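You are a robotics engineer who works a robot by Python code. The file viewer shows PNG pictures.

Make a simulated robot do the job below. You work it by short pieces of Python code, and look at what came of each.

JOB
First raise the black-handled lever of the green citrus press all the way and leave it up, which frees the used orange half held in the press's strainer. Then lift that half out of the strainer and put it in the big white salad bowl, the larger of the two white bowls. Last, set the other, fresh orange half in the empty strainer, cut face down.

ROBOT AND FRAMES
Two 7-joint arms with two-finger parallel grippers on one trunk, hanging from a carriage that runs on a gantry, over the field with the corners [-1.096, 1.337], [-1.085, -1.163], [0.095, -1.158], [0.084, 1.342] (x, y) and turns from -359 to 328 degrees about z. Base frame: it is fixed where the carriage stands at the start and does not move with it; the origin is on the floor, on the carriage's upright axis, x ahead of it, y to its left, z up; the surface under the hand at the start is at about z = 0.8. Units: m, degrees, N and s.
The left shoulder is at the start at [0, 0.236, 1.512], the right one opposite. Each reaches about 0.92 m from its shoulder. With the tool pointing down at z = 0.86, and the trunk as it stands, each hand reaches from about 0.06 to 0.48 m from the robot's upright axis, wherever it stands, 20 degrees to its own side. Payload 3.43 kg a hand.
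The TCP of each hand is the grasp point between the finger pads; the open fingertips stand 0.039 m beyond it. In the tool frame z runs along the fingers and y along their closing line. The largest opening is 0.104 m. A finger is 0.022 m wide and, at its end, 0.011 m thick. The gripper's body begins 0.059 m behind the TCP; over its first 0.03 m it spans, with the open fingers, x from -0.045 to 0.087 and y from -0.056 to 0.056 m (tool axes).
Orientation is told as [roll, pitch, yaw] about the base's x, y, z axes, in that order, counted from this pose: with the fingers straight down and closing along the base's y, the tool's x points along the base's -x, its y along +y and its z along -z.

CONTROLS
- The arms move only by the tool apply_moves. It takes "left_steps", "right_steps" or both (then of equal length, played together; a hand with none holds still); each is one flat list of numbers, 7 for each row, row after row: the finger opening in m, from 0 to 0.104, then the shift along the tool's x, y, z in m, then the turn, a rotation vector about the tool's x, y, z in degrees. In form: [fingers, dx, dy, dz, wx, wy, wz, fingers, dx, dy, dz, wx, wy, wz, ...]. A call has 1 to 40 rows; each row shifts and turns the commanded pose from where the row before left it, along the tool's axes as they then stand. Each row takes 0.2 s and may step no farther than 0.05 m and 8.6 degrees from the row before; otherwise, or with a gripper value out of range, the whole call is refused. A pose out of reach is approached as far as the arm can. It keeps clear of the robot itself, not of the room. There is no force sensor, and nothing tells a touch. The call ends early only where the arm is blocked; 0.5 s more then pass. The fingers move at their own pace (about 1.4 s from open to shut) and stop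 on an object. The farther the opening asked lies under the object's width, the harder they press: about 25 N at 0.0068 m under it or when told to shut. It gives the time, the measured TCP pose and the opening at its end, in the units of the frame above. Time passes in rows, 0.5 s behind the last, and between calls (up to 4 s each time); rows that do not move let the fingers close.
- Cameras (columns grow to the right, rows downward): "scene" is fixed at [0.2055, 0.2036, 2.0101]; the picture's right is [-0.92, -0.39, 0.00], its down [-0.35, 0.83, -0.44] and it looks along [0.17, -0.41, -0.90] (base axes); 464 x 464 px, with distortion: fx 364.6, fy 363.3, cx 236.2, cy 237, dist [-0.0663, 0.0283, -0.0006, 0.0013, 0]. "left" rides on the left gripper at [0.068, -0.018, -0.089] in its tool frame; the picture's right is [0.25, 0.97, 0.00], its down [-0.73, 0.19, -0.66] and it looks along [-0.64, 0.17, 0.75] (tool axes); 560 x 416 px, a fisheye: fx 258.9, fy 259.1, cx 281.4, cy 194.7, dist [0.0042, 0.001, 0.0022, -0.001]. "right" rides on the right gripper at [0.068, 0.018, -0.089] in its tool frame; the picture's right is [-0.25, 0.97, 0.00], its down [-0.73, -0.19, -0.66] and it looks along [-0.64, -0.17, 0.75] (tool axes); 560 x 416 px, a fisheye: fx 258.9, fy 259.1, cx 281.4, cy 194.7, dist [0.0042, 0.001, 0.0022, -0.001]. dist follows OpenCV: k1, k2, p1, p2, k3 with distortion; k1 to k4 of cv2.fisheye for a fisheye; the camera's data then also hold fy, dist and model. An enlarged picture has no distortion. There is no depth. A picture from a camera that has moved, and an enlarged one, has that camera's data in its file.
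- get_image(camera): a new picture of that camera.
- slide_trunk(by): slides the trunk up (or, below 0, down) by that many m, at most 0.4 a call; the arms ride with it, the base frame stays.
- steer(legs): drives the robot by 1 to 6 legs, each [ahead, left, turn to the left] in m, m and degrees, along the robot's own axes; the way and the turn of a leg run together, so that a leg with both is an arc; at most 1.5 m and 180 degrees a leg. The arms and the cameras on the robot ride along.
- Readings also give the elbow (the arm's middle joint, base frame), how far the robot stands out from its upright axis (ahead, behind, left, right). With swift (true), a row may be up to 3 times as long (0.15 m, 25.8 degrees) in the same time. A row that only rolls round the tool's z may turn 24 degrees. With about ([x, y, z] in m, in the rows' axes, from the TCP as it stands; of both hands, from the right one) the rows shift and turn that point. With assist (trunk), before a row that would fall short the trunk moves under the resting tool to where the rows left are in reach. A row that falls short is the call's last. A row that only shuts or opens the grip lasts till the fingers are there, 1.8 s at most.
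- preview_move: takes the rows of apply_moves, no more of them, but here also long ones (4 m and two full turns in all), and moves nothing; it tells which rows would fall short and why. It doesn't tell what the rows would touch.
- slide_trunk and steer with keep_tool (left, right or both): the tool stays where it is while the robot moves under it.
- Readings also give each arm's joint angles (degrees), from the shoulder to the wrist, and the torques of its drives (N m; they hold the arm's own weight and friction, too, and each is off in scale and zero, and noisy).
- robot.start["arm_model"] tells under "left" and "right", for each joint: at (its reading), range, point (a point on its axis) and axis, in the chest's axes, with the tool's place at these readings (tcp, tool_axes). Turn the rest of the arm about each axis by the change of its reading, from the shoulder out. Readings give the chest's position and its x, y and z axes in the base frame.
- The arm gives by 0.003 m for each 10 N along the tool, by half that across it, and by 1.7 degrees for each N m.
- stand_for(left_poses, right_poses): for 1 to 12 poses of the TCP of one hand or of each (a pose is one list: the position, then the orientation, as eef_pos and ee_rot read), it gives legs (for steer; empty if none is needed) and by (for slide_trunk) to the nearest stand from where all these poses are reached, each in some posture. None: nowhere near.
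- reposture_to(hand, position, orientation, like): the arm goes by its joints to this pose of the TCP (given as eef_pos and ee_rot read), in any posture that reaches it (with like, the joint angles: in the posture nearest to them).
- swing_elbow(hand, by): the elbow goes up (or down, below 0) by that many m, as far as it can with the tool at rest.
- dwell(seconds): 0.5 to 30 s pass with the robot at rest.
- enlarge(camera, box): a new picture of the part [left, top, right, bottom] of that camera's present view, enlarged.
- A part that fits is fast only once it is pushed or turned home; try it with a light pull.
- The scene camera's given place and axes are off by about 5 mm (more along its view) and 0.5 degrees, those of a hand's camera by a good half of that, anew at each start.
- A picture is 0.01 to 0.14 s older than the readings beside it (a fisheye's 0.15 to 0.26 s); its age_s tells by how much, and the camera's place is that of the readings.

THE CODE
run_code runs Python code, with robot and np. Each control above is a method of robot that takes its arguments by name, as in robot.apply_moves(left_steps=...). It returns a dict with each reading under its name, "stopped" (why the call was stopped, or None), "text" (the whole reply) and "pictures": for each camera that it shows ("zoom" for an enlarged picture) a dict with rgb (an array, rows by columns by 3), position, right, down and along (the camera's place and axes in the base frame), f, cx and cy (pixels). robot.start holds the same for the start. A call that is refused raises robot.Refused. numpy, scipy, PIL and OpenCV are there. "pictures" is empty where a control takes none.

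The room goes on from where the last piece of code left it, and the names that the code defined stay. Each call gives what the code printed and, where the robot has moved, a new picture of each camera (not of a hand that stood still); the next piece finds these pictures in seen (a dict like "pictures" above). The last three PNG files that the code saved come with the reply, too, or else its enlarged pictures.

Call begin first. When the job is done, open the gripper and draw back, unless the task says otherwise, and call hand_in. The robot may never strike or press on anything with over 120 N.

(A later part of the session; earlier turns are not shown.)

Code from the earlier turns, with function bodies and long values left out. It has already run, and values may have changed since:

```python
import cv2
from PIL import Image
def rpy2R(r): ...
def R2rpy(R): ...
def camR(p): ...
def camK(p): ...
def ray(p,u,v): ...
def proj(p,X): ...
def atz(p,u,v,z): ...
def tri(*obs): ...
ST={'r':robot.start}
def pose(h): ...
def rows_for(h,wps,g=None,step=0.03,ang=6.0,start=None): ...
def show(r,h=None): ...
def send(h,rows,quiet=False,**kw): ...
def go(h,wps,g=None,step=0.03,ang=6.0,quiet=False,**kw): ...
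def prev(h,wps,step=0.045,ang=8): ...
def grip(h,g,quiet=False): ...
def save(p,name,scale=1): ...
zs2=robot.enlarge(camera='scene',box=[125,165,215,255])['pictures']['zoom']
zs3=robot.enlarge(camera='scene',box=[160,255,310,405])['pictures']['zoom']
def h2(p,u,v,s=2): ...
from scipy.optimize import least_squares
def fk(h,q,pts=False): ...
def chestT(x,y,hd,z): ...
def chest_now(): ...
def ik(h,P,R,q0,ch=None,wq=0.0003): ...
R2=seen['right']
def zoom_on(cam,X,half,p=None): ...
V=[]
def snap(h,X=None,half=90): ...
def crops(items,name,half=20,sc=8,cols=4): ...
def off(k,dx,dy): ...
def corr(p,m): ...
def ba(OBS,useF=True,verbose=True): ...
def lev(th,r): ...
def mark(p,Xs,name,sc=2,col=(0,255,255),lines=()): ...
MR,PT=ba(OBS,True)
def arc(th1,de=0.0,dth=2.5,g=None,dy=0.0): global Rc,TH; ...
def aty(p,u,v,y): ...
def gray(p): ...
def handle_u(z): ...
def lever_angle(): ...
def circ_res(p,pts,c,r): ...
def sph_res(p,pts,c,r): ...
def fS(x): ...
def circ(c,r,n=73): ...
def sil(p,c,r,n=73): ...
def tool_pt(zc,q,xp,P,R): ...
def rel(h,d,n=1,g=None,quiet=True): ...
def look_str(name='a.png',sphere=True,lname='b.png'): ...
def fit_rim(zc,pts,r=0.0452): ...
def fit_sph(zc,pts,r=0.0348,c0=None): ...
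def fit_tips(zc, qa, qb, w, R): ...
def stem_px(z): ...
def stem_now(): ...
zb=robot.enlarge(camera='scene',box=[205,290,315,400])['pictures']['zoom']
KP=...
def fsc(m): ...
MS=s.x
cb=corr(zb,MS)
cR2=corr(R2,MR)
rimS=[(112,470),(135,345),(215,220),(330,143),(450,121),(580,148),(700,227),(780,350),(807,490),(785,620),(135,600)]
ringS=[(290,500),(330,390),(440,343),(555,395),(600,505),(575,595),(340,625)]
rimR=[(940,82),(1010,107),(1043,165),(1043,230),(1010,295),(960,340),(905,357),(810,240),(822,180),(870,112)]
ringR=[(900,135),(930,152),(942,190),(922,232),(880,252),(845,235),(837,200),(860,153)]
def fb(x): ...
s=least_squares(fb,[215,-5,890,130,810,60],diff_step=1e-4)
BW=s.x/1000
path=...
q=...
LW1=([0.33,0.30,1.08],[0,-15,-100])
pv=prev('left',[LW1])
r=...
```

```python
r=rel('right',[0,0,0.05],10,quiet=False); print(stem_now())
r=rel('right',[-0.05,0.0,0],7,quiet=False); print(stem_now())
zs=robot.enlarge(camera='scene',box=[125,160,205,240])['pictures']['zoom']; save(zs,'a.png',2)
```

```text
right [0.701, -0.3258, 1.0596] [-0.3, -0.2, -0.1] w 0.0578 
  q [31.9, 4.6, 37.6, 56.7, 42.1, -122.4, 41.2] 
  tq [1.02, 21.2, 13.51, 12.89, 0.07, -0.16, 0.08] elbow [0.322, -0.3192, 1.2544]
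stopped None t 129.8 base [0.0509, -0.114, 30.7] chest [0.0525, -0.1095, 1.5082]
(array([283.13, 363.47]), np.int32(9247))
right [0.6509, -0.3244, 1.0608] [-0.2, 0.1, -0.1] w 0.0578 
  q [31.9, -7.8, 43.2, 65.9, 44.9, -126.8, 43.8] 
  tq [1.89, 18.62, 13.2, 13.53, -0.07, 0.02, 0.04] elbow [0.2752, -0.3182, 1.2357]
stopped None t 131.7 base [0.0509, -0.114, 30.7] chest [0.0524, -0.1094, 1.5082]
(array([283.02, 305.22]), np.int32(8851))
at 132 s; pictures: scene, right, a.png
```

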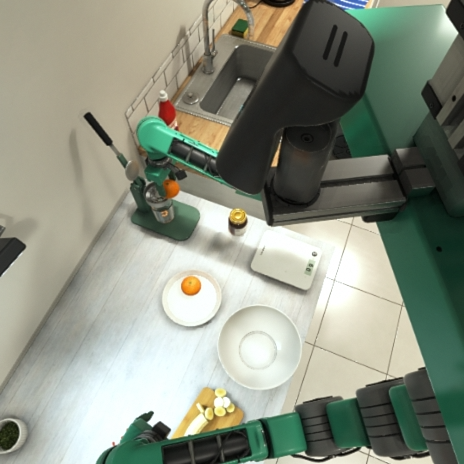

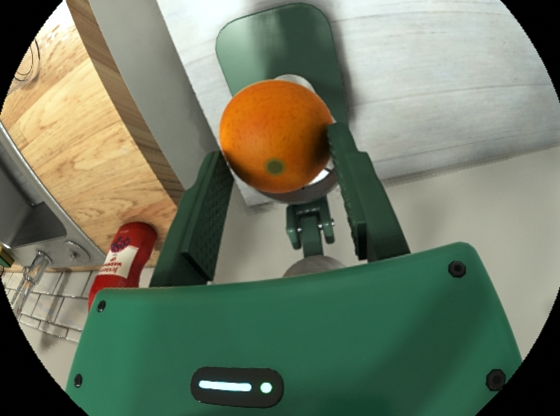

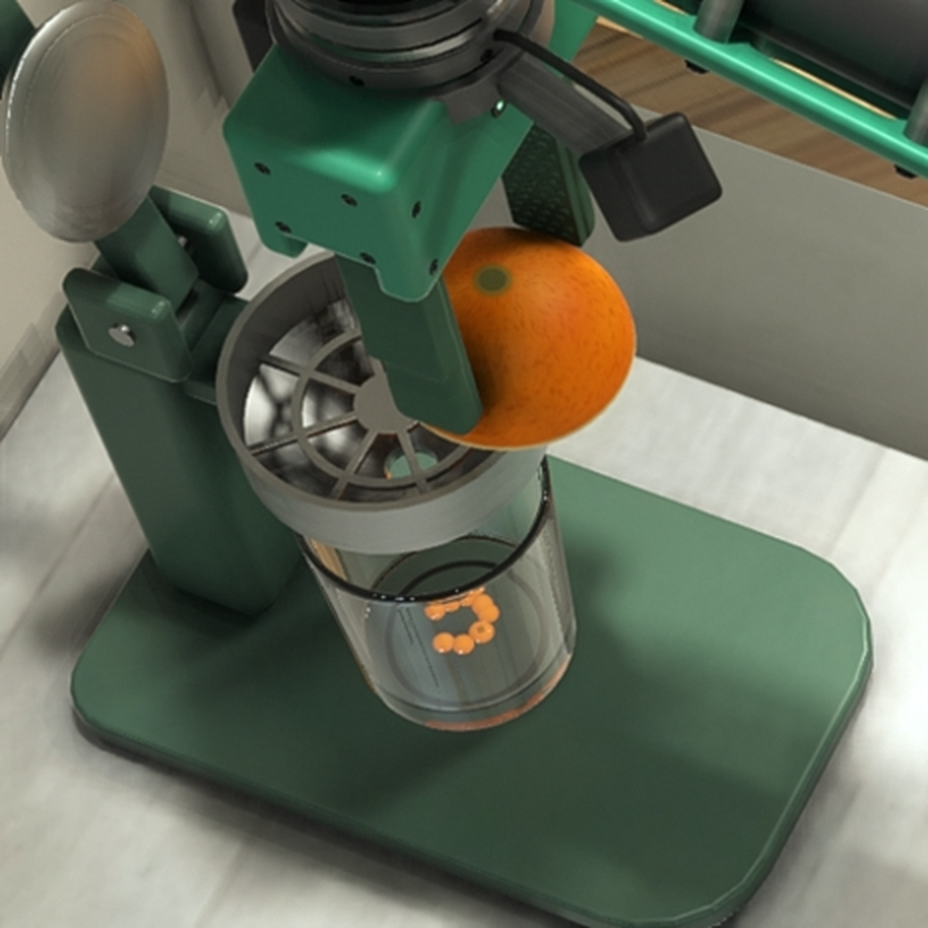

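```python
for k in range(6):
    r=robot.dwell(seconds=0.5); ST['r']=r; print(r['right_width'],stem_now())
z=robot.enlarge(camera='right',box=[175,50,395,270])['pictures']['zoom']; save(z,'a.png',2)
```

```text
0.0578 (array([288.97, 325.  ]), np.int32(8911))
0.0578 (array([285.9 , 329.77]), np.int32(8994))
0.0578 (array([285.94, 329.73]), np.int32(8965))
0.0578 (array([285.88, 329.59]), np.int32(8952))
0.0578 (array([286.  , 329.62]), np.int32(8969))
0.0578 (array([285.99, 329.58]), np.int32(8958))
at 135 s; pictures: scene, a.png
```

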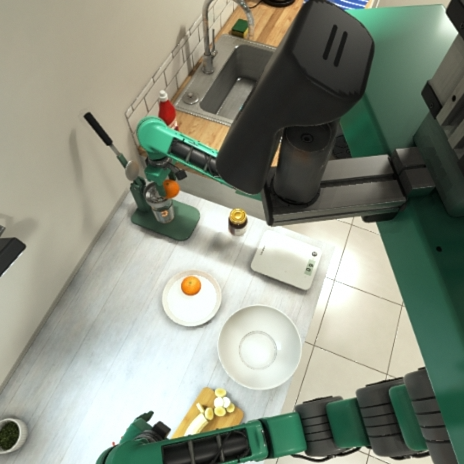

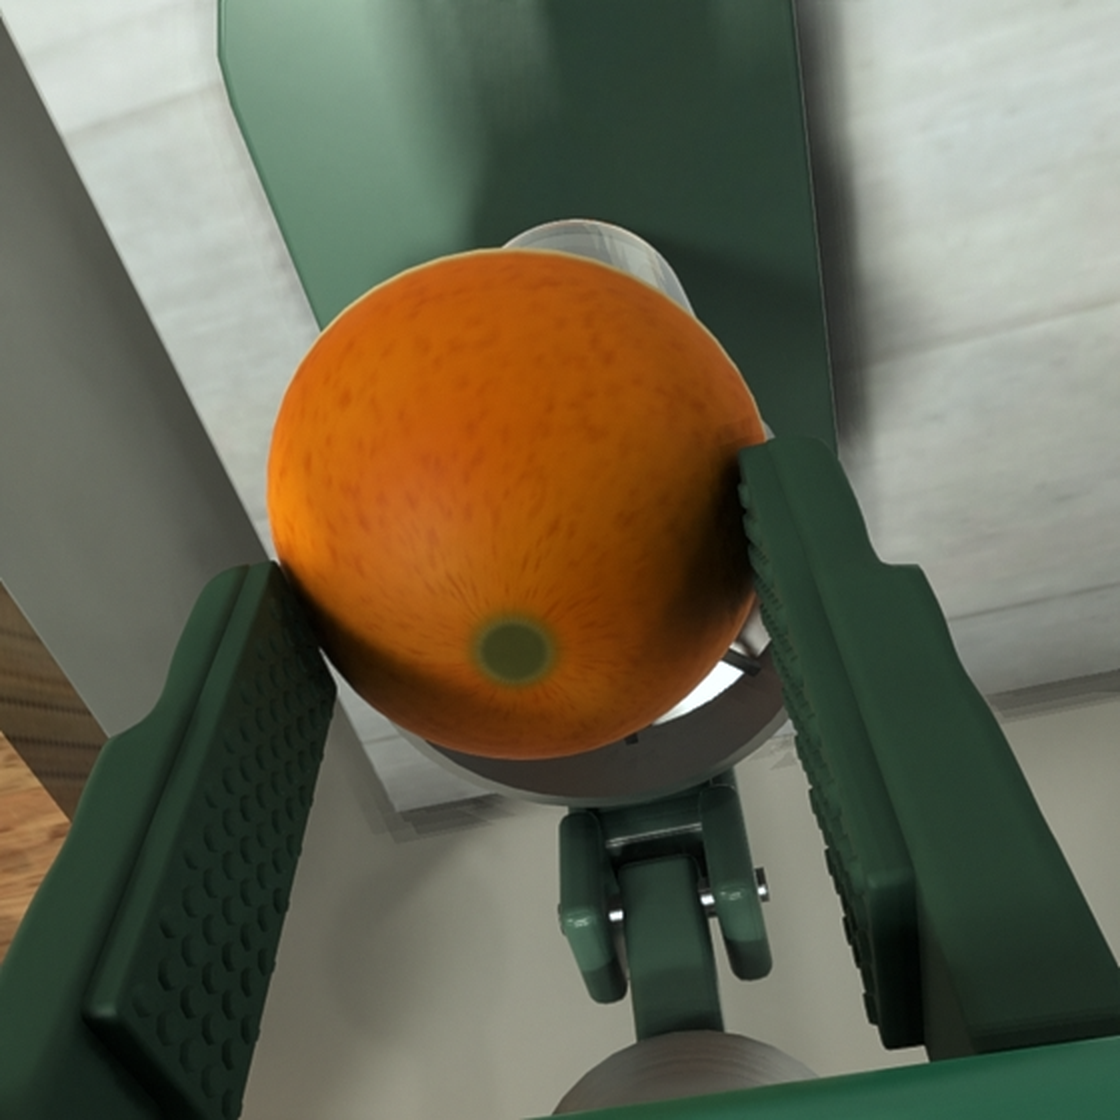

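```python
r=go('right',[([0.61,-0.30,1.05],[0,0,0]),([0.50,-0.19,1.0],[0,0,10])],step=0.012,ang=2)
r=robot.dwell(seconds=0.6); ST['r']=r; print(r['right_width'],stem_now())
r=go('right',[([0.33,-0.06,0.99],[0,0,20]),([BW[0],BW[1],0.985],[0,0,30])],step=0.013,ang=2)
r=robot.dwell(seconds=0.6); ST['r']=r; print(r['right_width'],stem_now())
p=robot.get_image(camera='right')['pictures']['right']
mark(corr(p,MR),[],'a.png',lines=[circ(BW[:3],BW[3]),circ([BW[0],BW[1],BW[4]],BW[5])])
p=robot.get_image(camera='left')['pictures']['left']
zl=zoom_on('left',[BW[0],BW[1],0.87],80,p)
mark(zl,[],'b.png',lines=[circ(BW[:3],BW[3]),circ([BW[0],BW[1],BW[4]],BW[5])])
```

```text
right [0.501, -0.1916, 0.9976] [0.2, -0.1, 9.7] w 0.0578 
  q [10.5, -34.4, 43.7, 85.1, 38.8, -115.8, 49.0] 
  tq [2.02, 9.54, 10.98, 12.81, 0.07, -0.19, -0.03] elbow [0.1462, -0.3226, 1.2196]
stopped None t 139.1 base [0.0509, -0.114, 30.7] chest [0.0525, -0.1095, 1.5082]
0.0578 (array([287.47, 329.14]), np.int32(8819))
right [0.2031, -0.0004, 0.9873] [-0.1, 0.0, 30.1] w 0.0578 
  q [-54.0, -43.1, 46.8, 87.7, 36.2, -111.3, 90.7] 
  tq [0.95, 7.0, 10.29, 12.93, 0.03, -0.13, 0.08] elbow [0.1661, -0.3765, 1.2305]
stopped None t 145.7 base [0.0509, -0.114, 30.7] chest [0.0526, -0.1109, 1.5063]
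0.0578 (array([287.86, 331.14]), np.int32(10796))
at 146 s; pictures: scene, right, a.png, b.png
```

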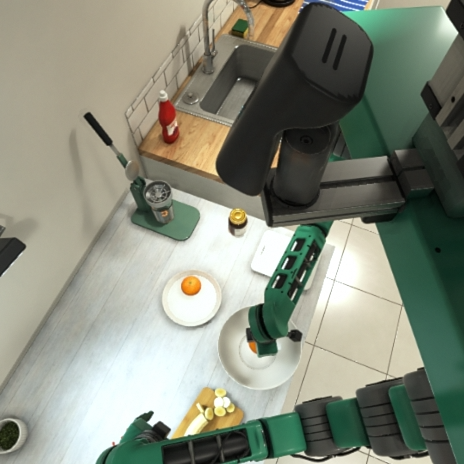

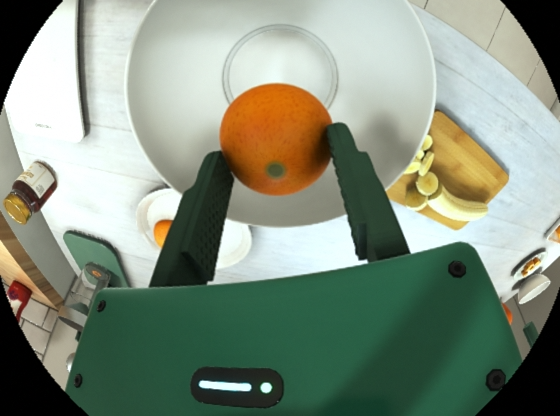

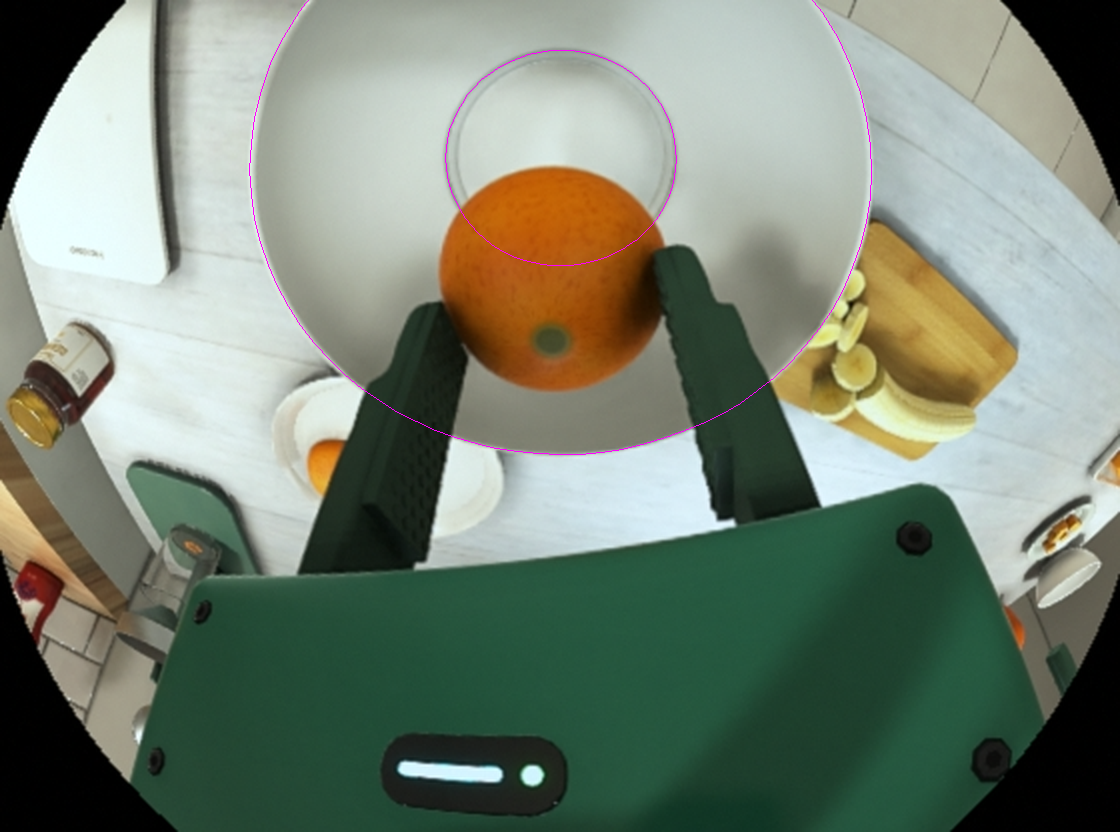

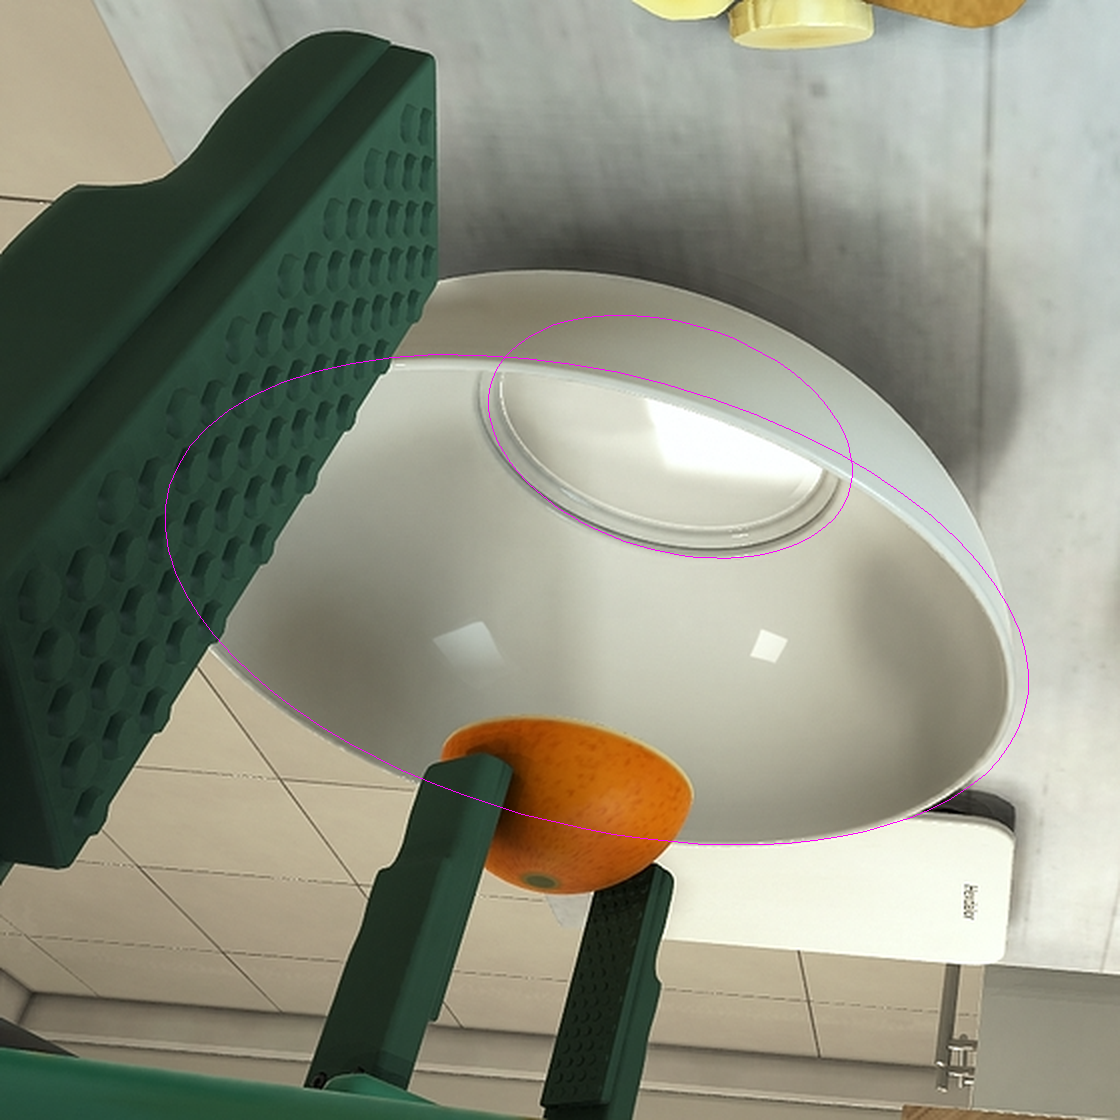

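```python
p=corr(seen['right'],MR)
for zz in (0.85,0.87):
    a=atz(*h2(p,1038,606),zz); b=atz(*h2(p,1100,558),zz); print(a,b,np.linalg.norm(a-b))
print(atz(*h2(p,1060,556),0.80))
im=Image.fromarray(seen['right']['rgb']).crop((480,210,560,340)).resize((640,1040),Image.BICUBIC); im.save('a.png')
```

```text
[0.6276 1.1253 0.85  ] [0.4591 1.1393 0.85  ] 0.16913529891999207
[0.5841 1.0255 0.87  ] [0.4302 1.0383 0.87  ] 0.1543719905227255
[0.5187 1.0892 0.8   ]
at 146 s; pictures: a.png
```

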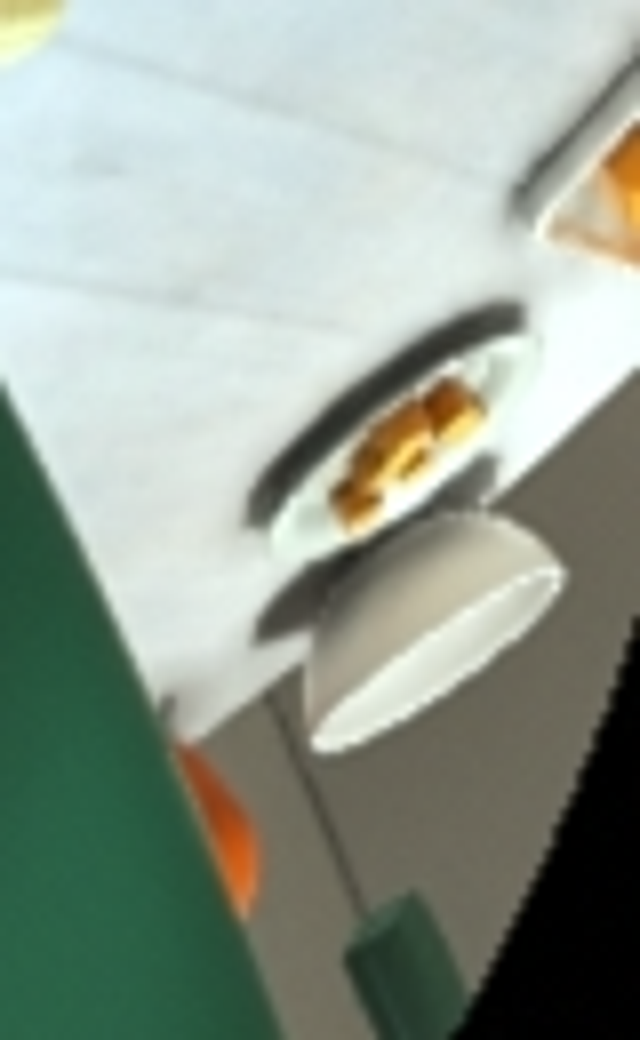

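```python
r=go('right',[([BW[0],BW[1],0.873],[0,0,30])],step=0.01)
r=robot.dwell(seconds=0.5); ST['r']=r; show(r,'right')
r=rel('right',[0,0,-0.002],2,quiet=False)
t0=np.array(r['right_joint torques'])
for k in range(8):
    r=rel('right',[0,0,-0.002],2); t=np.array(r['right_joint torques']); print(r['right_eef_pos'],r['right_width'],t-t0)
    if t[3]-t0[3]<-0.7: break
r=robot.dwell(seconds=0.5); ST['r']=r; print(stem_now())
```

```text
right [0.2004, 0.0024, 0.8706] [-0.2, 0.0, 30.2] w 0.0578 
  q [-54.4, -32.4, 35.6, 73.3, 27.1, -91.2, 81.9] 
  tq [1.3, 7.03, 9.72, 12.78, 0.04, -0.07, 0.03] elbow [0.1712, -0.3546, 1.2082]
stopped None t 149.2 base [0.0509, -0.114, 30.7] chest [0.0526, -0.1109, 1.5063]
right [0.2003, 0.0023, 0.8706] [-0.2, 0.0, 30.2] w 0.0578 
  q [-54.4, -32.4, 35.6, 73.3, 27.1, -91.3, 82.0] 
  tq [1.14, 7.62, 9.82, 12.16, 0.01, -0.09, 0.03] elbow [0.1712, -0.3546, 1.2082]
stopped None t 149.7 base [0.0509, -0.114, 30.7] chest [0.0526, -0.1109, 1.5063]
right [0.2005, 0.0021, 0.8701] [-0.2, 0.0, 30.2] w 0.0578 
  q [-54.4, -32.3, 35.5, 73.1, 27.0, -91.1, 81.9] 
  tq [1.32, 7.92, 9.72, 12.45, -0.03, 0.09, 0.01] elbow [0.1712, -0.3546, 1.2082]
stopped None t 150.4 base [0.0509, -0.114, 30.7] chest [0.0526, -0.1109, 1.5063]
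[0.2004, 0.0024, 0.8684] 0.0578 [ 0.48  0.01  0.05 -0.24  0.06 -0.08  0.  ]
[0.1996, 0.0031, 0.8666] 0.0578 [-0.24  0.27 -0.11 -0.41  0.02 -0.16  0.02]
[0.1997, 0.0014, 0.8646] 0.0578 [-0.15  0.28 -0.06 -0.59 -0.02 -0.04 -0.03]
[0.1997, 0.0029, 0.8608] 0.0578 [-0.25  0.39 -0.2  -0.43 -0.03  0.   -0.02]
[0.2004, 0.0028, 0.8602] 0.0578 [-0.15  0.6  -0.26 -0.47  0.   -0.04 -0.01]
[0.2002, 0.0016, 0.8574] 0.0578 [ 0.4  -0.19 -0.28 -0.09 -0.02 -0.03  0.03]
[0.2006, 0.003, 0.8573] 0.0578 [ 0.22  0.32 -0.3  -0.7  -0.01 -0.02 -0.02]
[0.2001, 0.0026, 0.855] 0.0578 [-0.52 -0.98 -0.48 -0.17 -0.06 -0.05  0.09]
(array([288.92, 331.48]), np.int32(10375))
at 156 s; pictures: scene, right, 259_zoom.png
```

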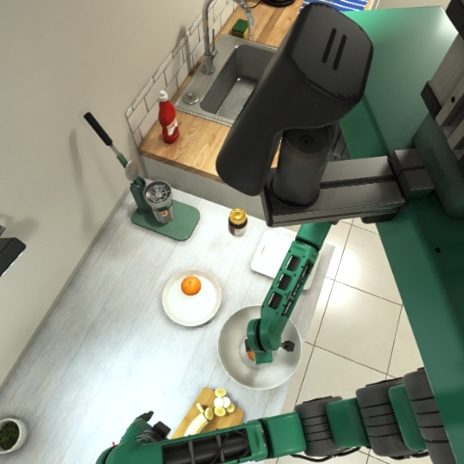

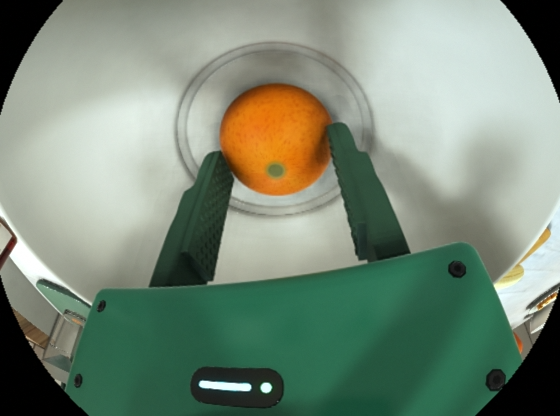

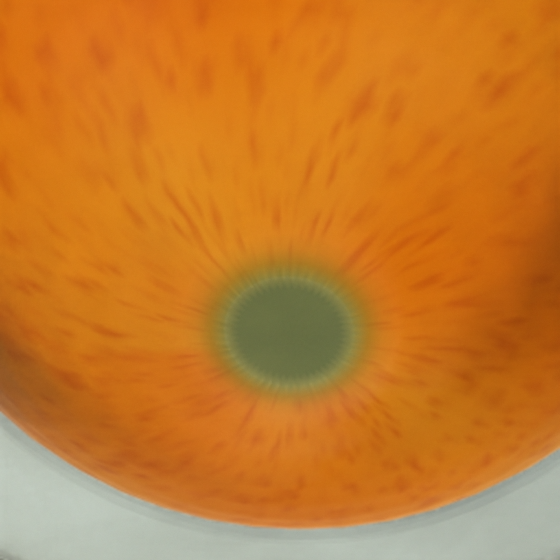

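```python
for k in range(4):
    r=rel('right',[0,0,-0.0015],2); t=np.array(r['right_joint torques']); print(r['right_eef_pos'],r['right_width'],t-t0)
    if t[3]-t0[3]<-1.0: break
```

```text
[0.2, 0.0025, 0.8546] 0.0578 [ 0.21 -0.46 -1.16 -1.93  0.02  0.07  0.  ]
at 157 s; pictures: scene
```

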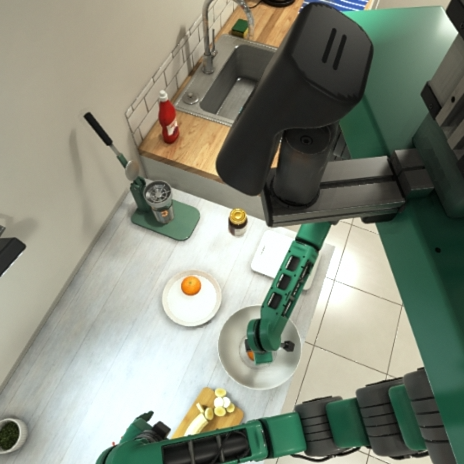

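```python
r=grip('right',0.08)
r=rel('right',[0,0,0.13],8,quiet=False)
zb=robot.enlarge(camera='right',box=[180,0,400,220])['pictures']['zoom']; save(zb,'a.png')
r=go('right',[([0.35,-0.07,0.985],[0,0,15]),([0.475,-0.115,0.93],[0,0,0])],g=0.09,step=0.02,ang=3)
r=robot.dwell(seconds=1); ST['r']=r; show(r,'right')
i=snap('right',[0.492,-0.115,0.82],90); save(V[i]['z'],'b.png',2); print(i)
zlo=zoom_on('left',[0.492,-0.115,0.84],40); save(zlo,'c.png',2)
```

```text
right [0.2009, 0.0022, 0.8533] [0.5, -0.1, 30.2] w 0.0798 
  q [-54.2, -30.6, 33.7, 70.9, 25.8, -87.5, 80.2] 
  tq [1.35, 6.86, 9.4, 12.29, 0.02, 0.04, 0.0] elbow [0.1699, -0.3472, 1.2077]
stopped None t 157.7 base [0.0509, -0.114, 30.7] chest [0.0526, -0.1109, 1.5063]
right [0.2024, 0.0003, 0.9822] [0.5, -0.1, 30.2] w 0.0798 
  q [-53.9, -42.4, 45.8, 87.8, 36.0, -110.5, 90.2] 
  tq [0.86, 6.94, 10.12, 12.6, 0.11, -0.17, 0.1] elbow [0.1673, -0.3759, 1.2223]
stopped None t 159.8 base [0.0509, -0.114, 30.7] chest [0.0523, -0.111, 1.5033]
right [0.4723, -0.1139, 0.9302] [-0.3, 0.0, -0.2] w 0.0895 
  q [-3.1, -29.1, 40.2, 73.5, 31.5, -102.2, 65.8] 
  tq [0.95, 9.88, 10.64, 13.11, -0.03, 0.01, -0.01] elbow [0.1661, -0.3209, 1.218]
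stopped None t 163.6 base [0.0509, -0.114, 30.7] chest [0.0516, -0.1108, 1.5106]
right [0.4723, -0.1137, 0.9305] [-0.3, -0.1, -0.2] w 0.0895 
  q [-3.2, -29.2, 40.2, 73.6, 31.4, -102.1, 65.8] 
  tq [1.43, 9.76, 10.47, 12.55, 0.02, -0.08, 0.04] elbow [0.1661, -0.3209, 1.218]
stopped None t 164.6 base [0.0509, -0.114, 30.7] chest [0.0517, -0.1108, 1.5106]
7
at 165 s; pictures: scene, right, a.png, b.png, c.png
```

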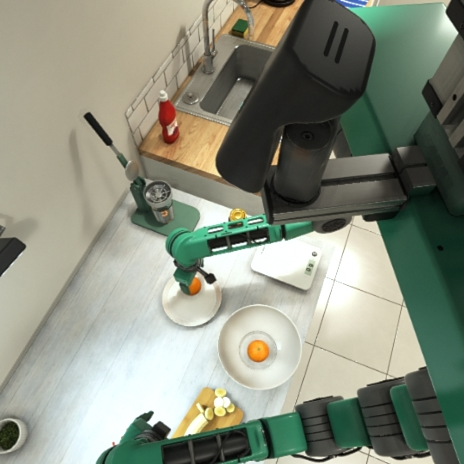

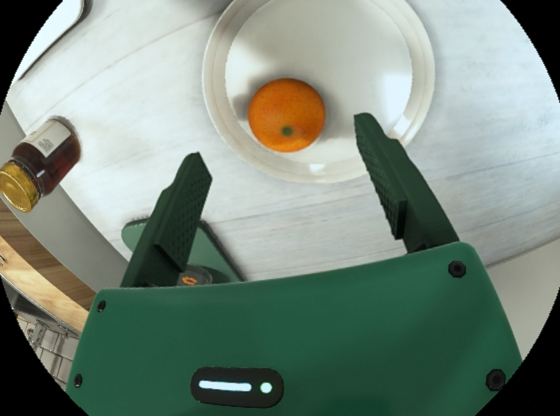

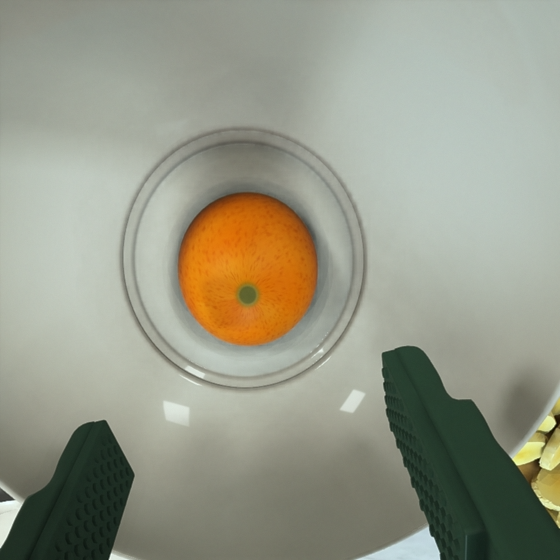

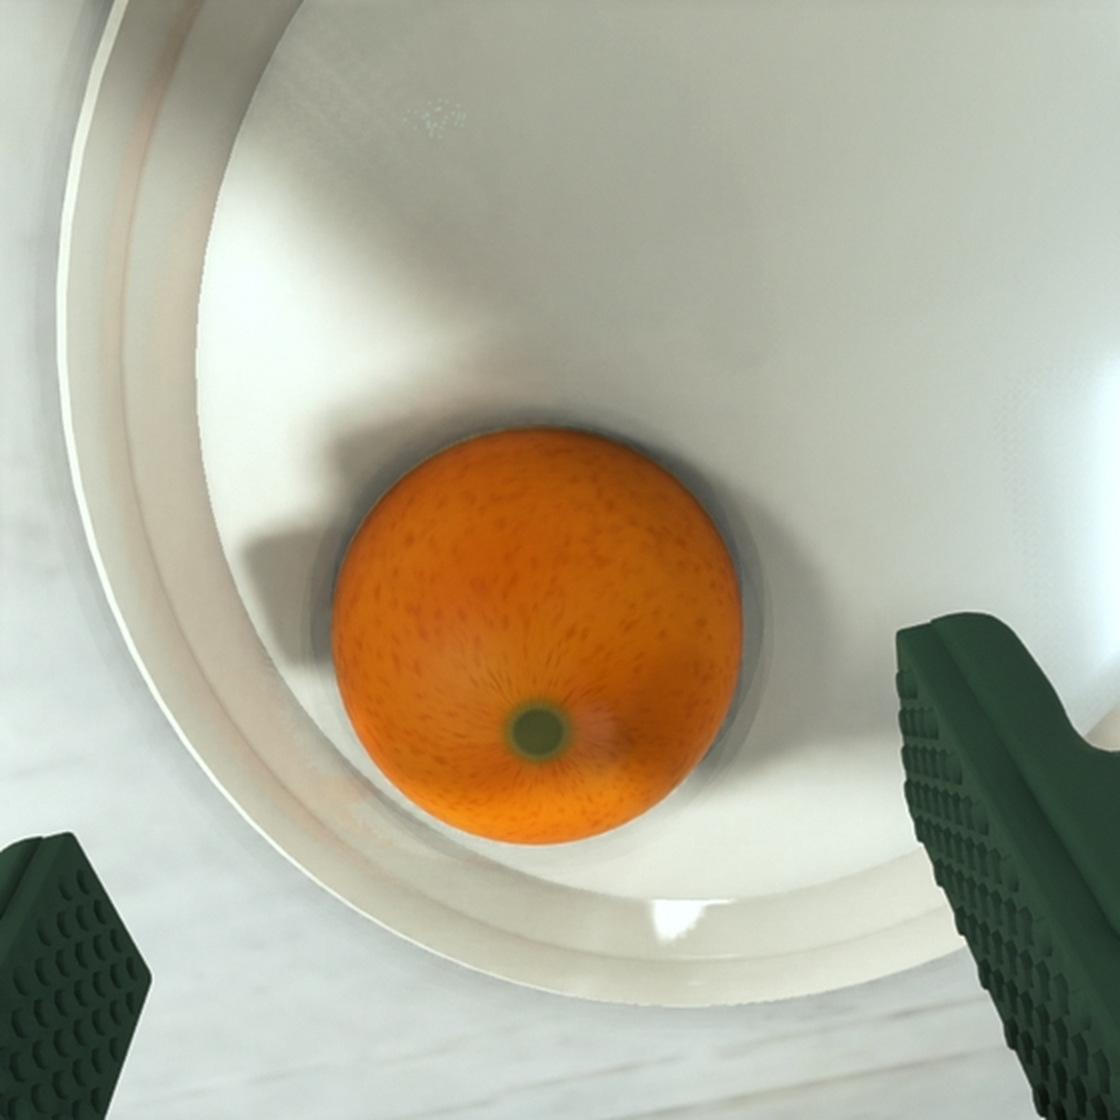

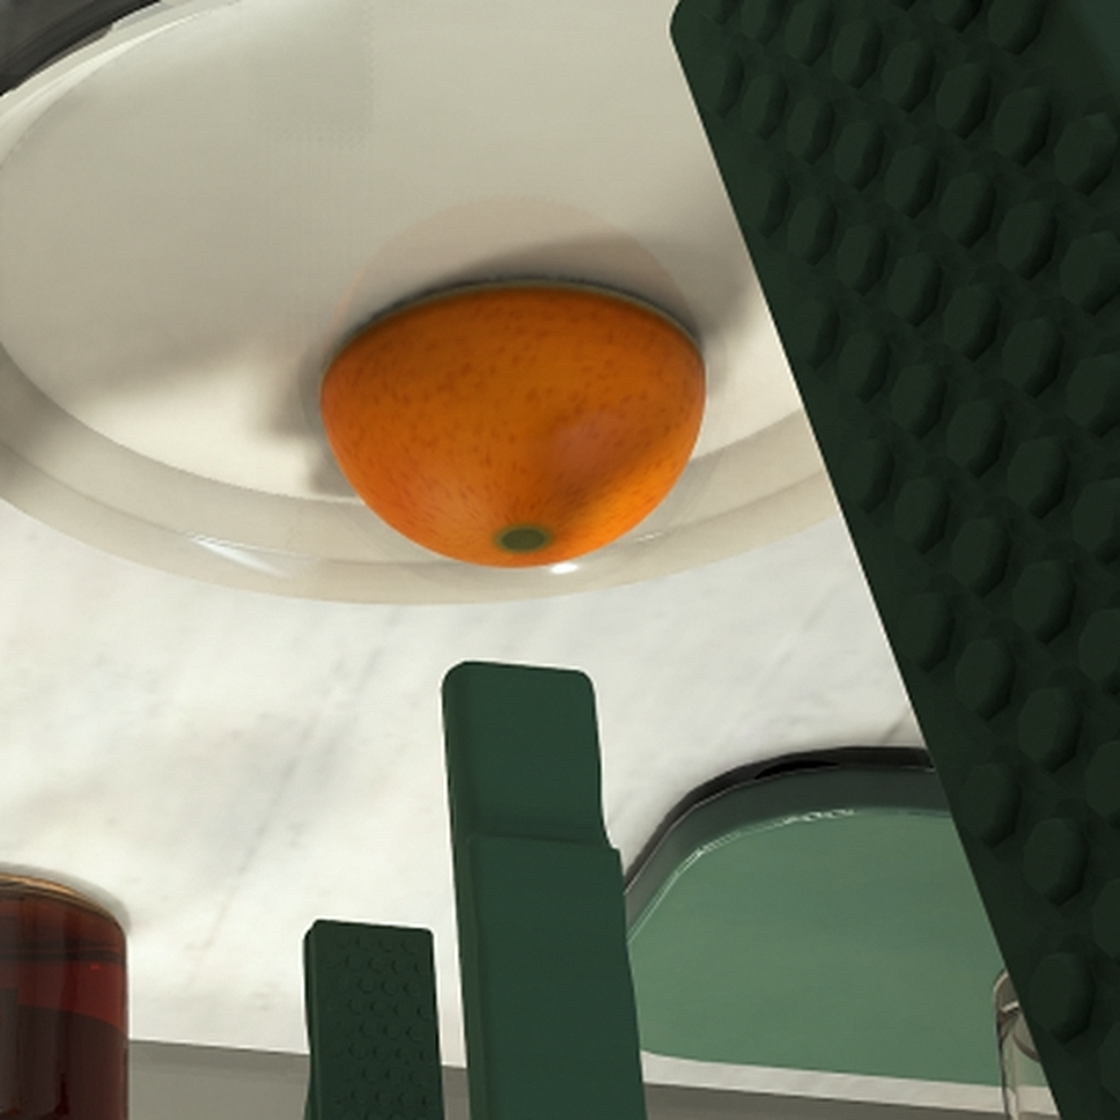

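```python
c7=corr(V[7]['z'],MR)
print(atz(*h2(c7,538,732),0.839))
r=go('right',[([0.4915,-0.115,0.885],[0,0,0])],g=0.075,step=0.012)
r=robot.dwell(seconds=1); ST['r']=r; show(r,'right')
z8=robot.enlarge(camera='right',box=[175,50,395,270])['pictures']['zoom']; save(z8,'a.png',2)
zlo=robot.enlarge(camera='left',box=[305,170,385,250])['pictures']['zoom']; save(zlo,'b.png',2)
```

```text
[ 0.4931 -0.1138  0.839 ]
right [0.4921, -0.1148, 0.885] [0.0, 0.4, -0.1] w 0.0746 
  q [-1.2, -21.6, 34.8, 65.2, 28.5, -94.2, 60.2] 
  tq [1.41, 11.81, 10.3, 11.79, -0.08, 0.04, 0.0] elbow [0.1833, -0.3095, 1.2117]
stopped None t 166.0 base [0.0509, -0.114, 30.7] chest [0.0517, -0.1107, 1.5106]
right [0.4921, -0.1149, 0.8849] [0.0, 0.3, -0.1] w 0.0746 
  q [-1.2, -21.6, 34.8, 65.3, 28.4, -94.1, 60.2] 
  tq [1.38, 11.27, 10.39, 12.1, 0.02, -0.1, 0.02] elbow [0.1855, -0.3043, 1.2157]
stopped None t 167.0 base [0.0509, -0.114, 30.7] chest [0.0517, -0.1108, 1.5106]
at 167 s; pictures: scene, right, a.png, b.png
```

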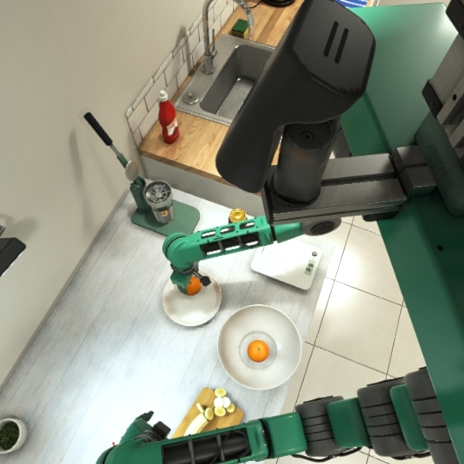

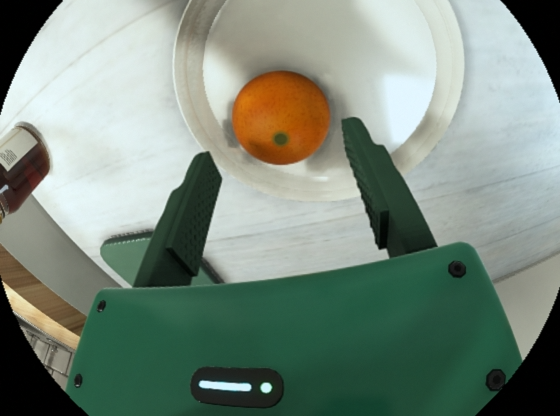

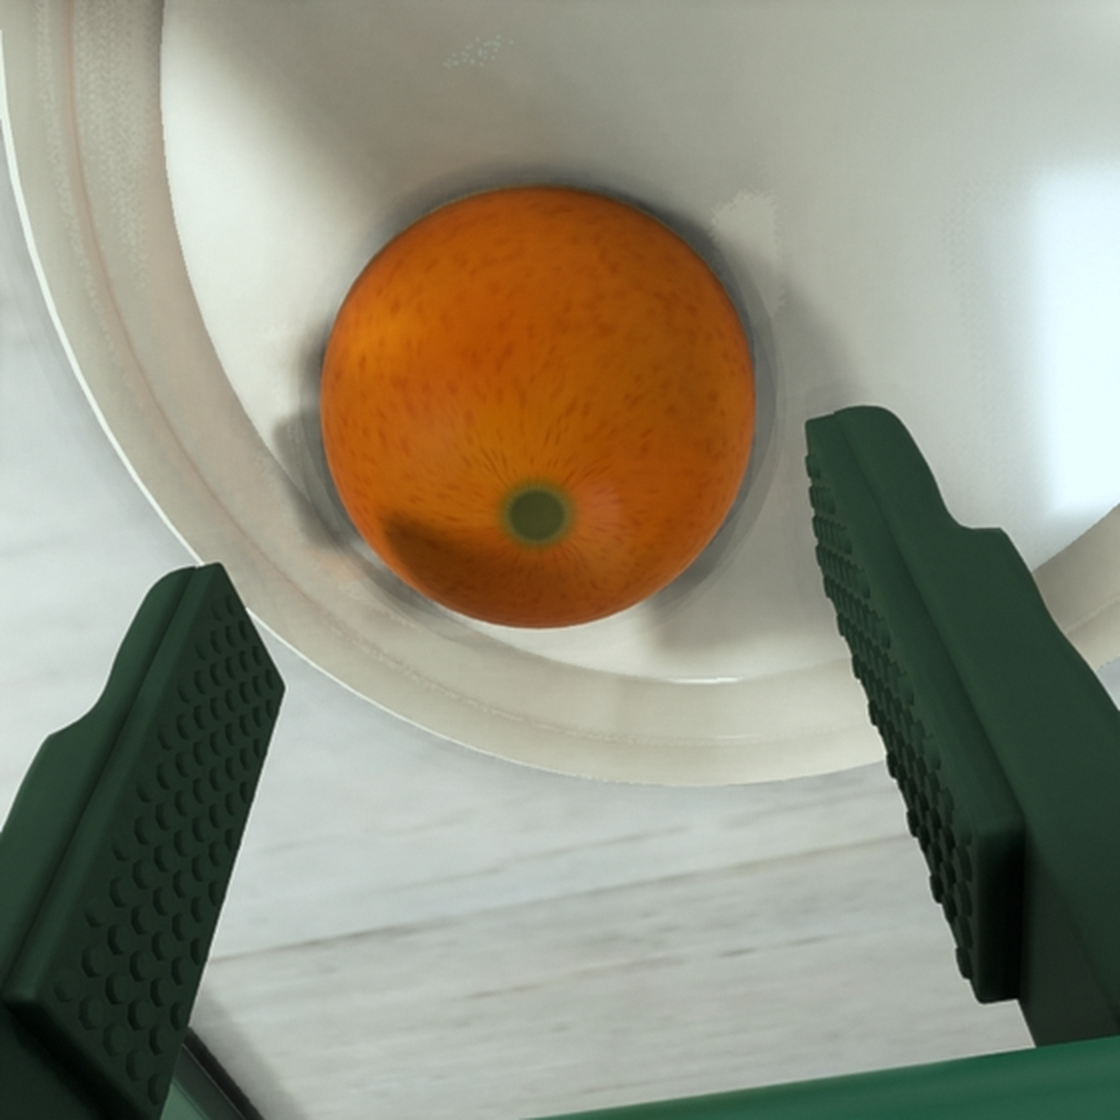

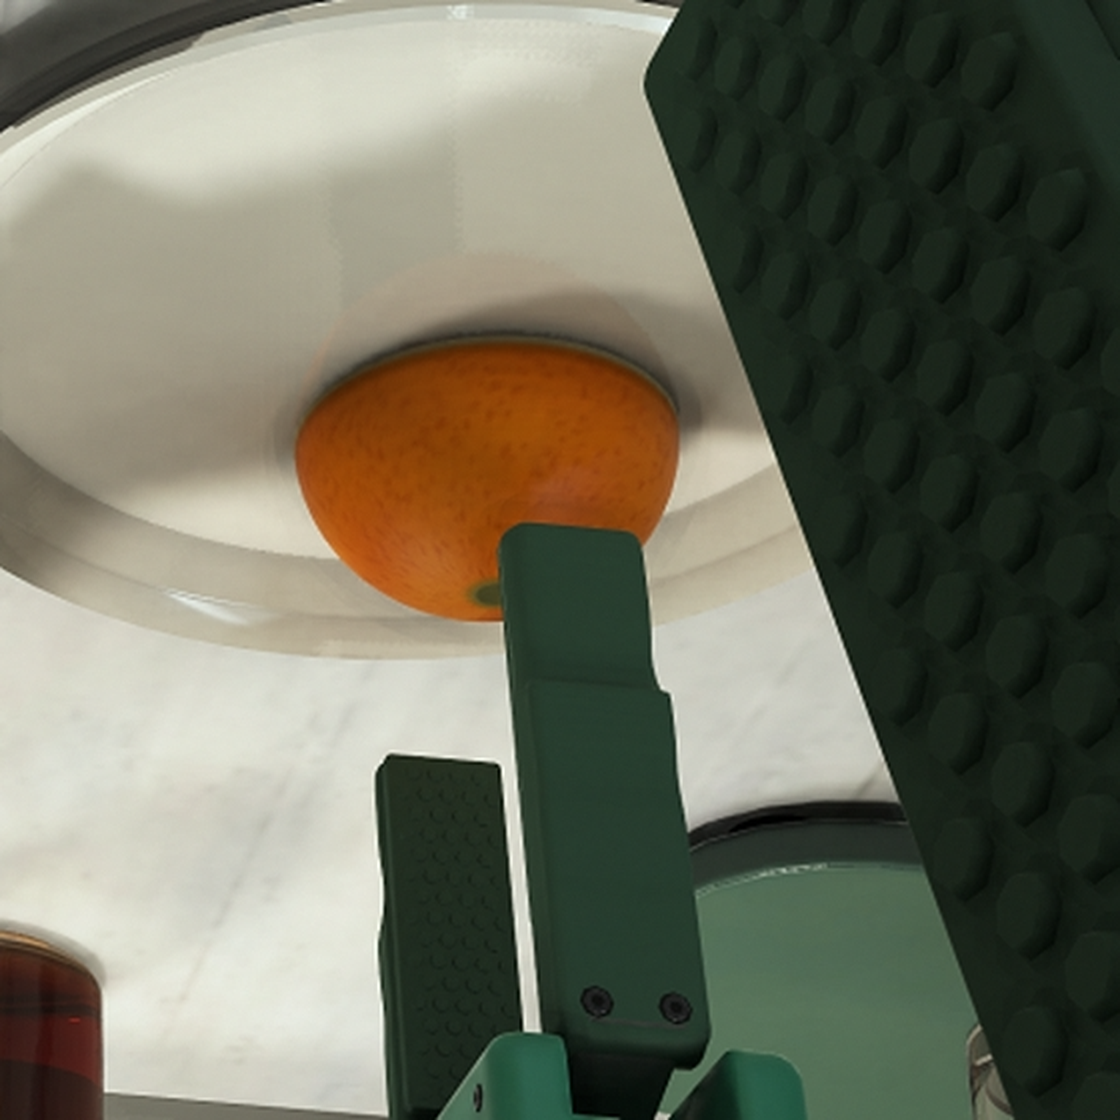

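```python
def edge_pts(z,excl=None,n=60):
    hsv=cv2.cvtColor(z['rgb'].astype(np.uint8),cv2.COLOR_RGB2HSV)
    m=((hsv[...,1]>150)&(hsv[...,0]<24)&(hsv[...,2]>35)).astype(np.uint8)
    k,lab,st,ce=cv2.connectedComponentsWithStats(m); m=(lab==1+np.argmax(st[1:,4])).astype(np.uint8)
    c=max(cv2.findContours(m,cv2.RETR_EXTERNAL,cv2.CHAIN_APPROX_NONE)[0],key=len)[:,0].astype(float)
    cen=c.mean(0); c=c+0.5*(c-cen)/np.linalg.norm(c-cen,axis=1)[:,None]
    if excl: c=c[[not excl(*(2*a)) for a in c]]
    return c[::max(1,len(c)//n)]
_t,_p=np.meshgrid(np.linspace(0,np.pi/2,46),np.linspace(0,2*np.pi,181)); HS=np.c_[(np.cos(_t)*np.cos(_p)).ravel(),(np.cos(_t)*np.sin(_p)).ravel(),np.sin(_t).ravel()]
def hemi_res(p,pts,c,r,hz=1.0):
    uv=proj(p,c+r*HS*[1,1,hz]).astype(np.float32); hull=cv2.convexHull(uv)
    return np.array([cv2.pointPolygonTest(hull,(float(a),float(b)),True) for a,b in pts])
def jac_fit(f,x0,h=0.2,it=8):
    x=np.array(x0,float)
    for _ in range(it):
        r0=f(x); J=np.array([(f(x+h*e)-f(x-h*e))/(2*h) for e in np.eye(len(x))]).T
        w=1/np.sqrt(1+(r0/1.0)**2) if _>2 else np.ones_like(r0)
        x-=np.linalg.lstsq(J*w[:,None],r0*w,rcond=None)[0]
    return x,np.std(f(x))
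c8=corr(z8,MR); e7=edge_pts(V[7]['z']); e8=edge_pts(z8)
def stem_res(p,q,c,r): return proj(p,c+[0,0,r])[0]-np.array(h2(p,*q)[1:])
x,e=jac_fit(lambda x:np.r_[hemi_res(c7,e7,x[:3]/1000,x[3]/1000),hemi_res(c8,e8,x[:3]/1000,x[3]/1000)],[492,-114,805,34.8]); print('two views',x,e)
for p_,e_ in ((c7,e7),(c8,e8)):
    x,e=jac_fit(lambda x:hemi_res(p_,e_,x/1000,0.0348),[492,-114,805]); print('R fixed',x,e)
FO_=x/1000; P,R=pose('right')
tp=fit_tips(c8,(219,563),(807,421),0.0746,R); print('tips',tp,'tips-half',tp-FO_, 'tips-tcp',tp-P)
cz=corr(z,MR); ez=edge_pts(z,lambda u,v:(u>725 and 425<v<640) or (u<345 and v>555))
x,e=jac_fit(lambda x:hemi_res(cz,ez,x/1000,0.0348),[651,-324,1015]); tpz=fit_tips(cz,(277,561),(740,449),0.0578,rpy2R([-0.2,0.1,-0.1])); print('used half',x,e,'tips-half',tpz-x/1000)
```

```text
two views [ 490.7089 -113.7292  811.3774   33.7165] 1.045824443744587
R fixed [ 493.3068 -114.0327  804.988 ] 0.5478033979580409
R fixed [ 493.223  -114.6709  806.0147] 0.6398792665600217
tips [ 0.4916 -0.1161  0.8553] tips-half [-0.0017 -0.0015  0.0493] tips-tcp [-0.0005 -0.0012 -0.0296]
used half [ 652.1875 -325.2583 1014.2058] 9.888594881298003 tips-half [-0.0001  0.0009  0.0184]
at 167 s; pictures: none, as the robot has not moved
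```

```python
r=grip('right',0.068,True)
r=rel('right',[0.0017,0.0021,-0.0335],7,quiet=False)
r=robot.dwell(seconds=0.7); ST['r']=r; show(r,'right')
z9=robot.enlarge(camera='right',box=[175,50,395,270])['pictures']['zoom']; save(z9,'a.png',2)
zlo=robot.enlarge(camera='left',box=[305,170,385,250])['pictures']['zoom']; save(zlo,'b.png',2)
```

```text
right [0.494, -0.114, 0.8507] [0.1, 0.3, -0.1] w 0.0674 
  q [-1.1, -16.7, 30.7, 59.5, 25.8, -87.6, 57.5] 
  tq [0.72, 11.37, 10.03, 11.82, -0.05, 0.05, 0.1] elbow [0.1993, -0.2991, 1.2073]
stopped None t 169.6 base [0.0509, -0.114, 30.7] chest [0.0518, -0.1108, 1.5106]
right [0.4946, -0.1135, 0.8499] [0.0, 0.3, -0.1] w 0.0674 
  q [-1.1, -16.8, 30.7, 59.6, 25.8, -87.6, 57.5] 
  tq [1.37, 11.95, 10.43, 11.84, 0.0, -0.07, 0.03] elbow [0.1961, -0.2968, 1.2065]
stopped None t 170.3 base [0.0509, -0.114, 30.7] chest [0.0517, -0.1108, 1.5106]
at 170 s; pictures: scene, right, a.png, b.png
```

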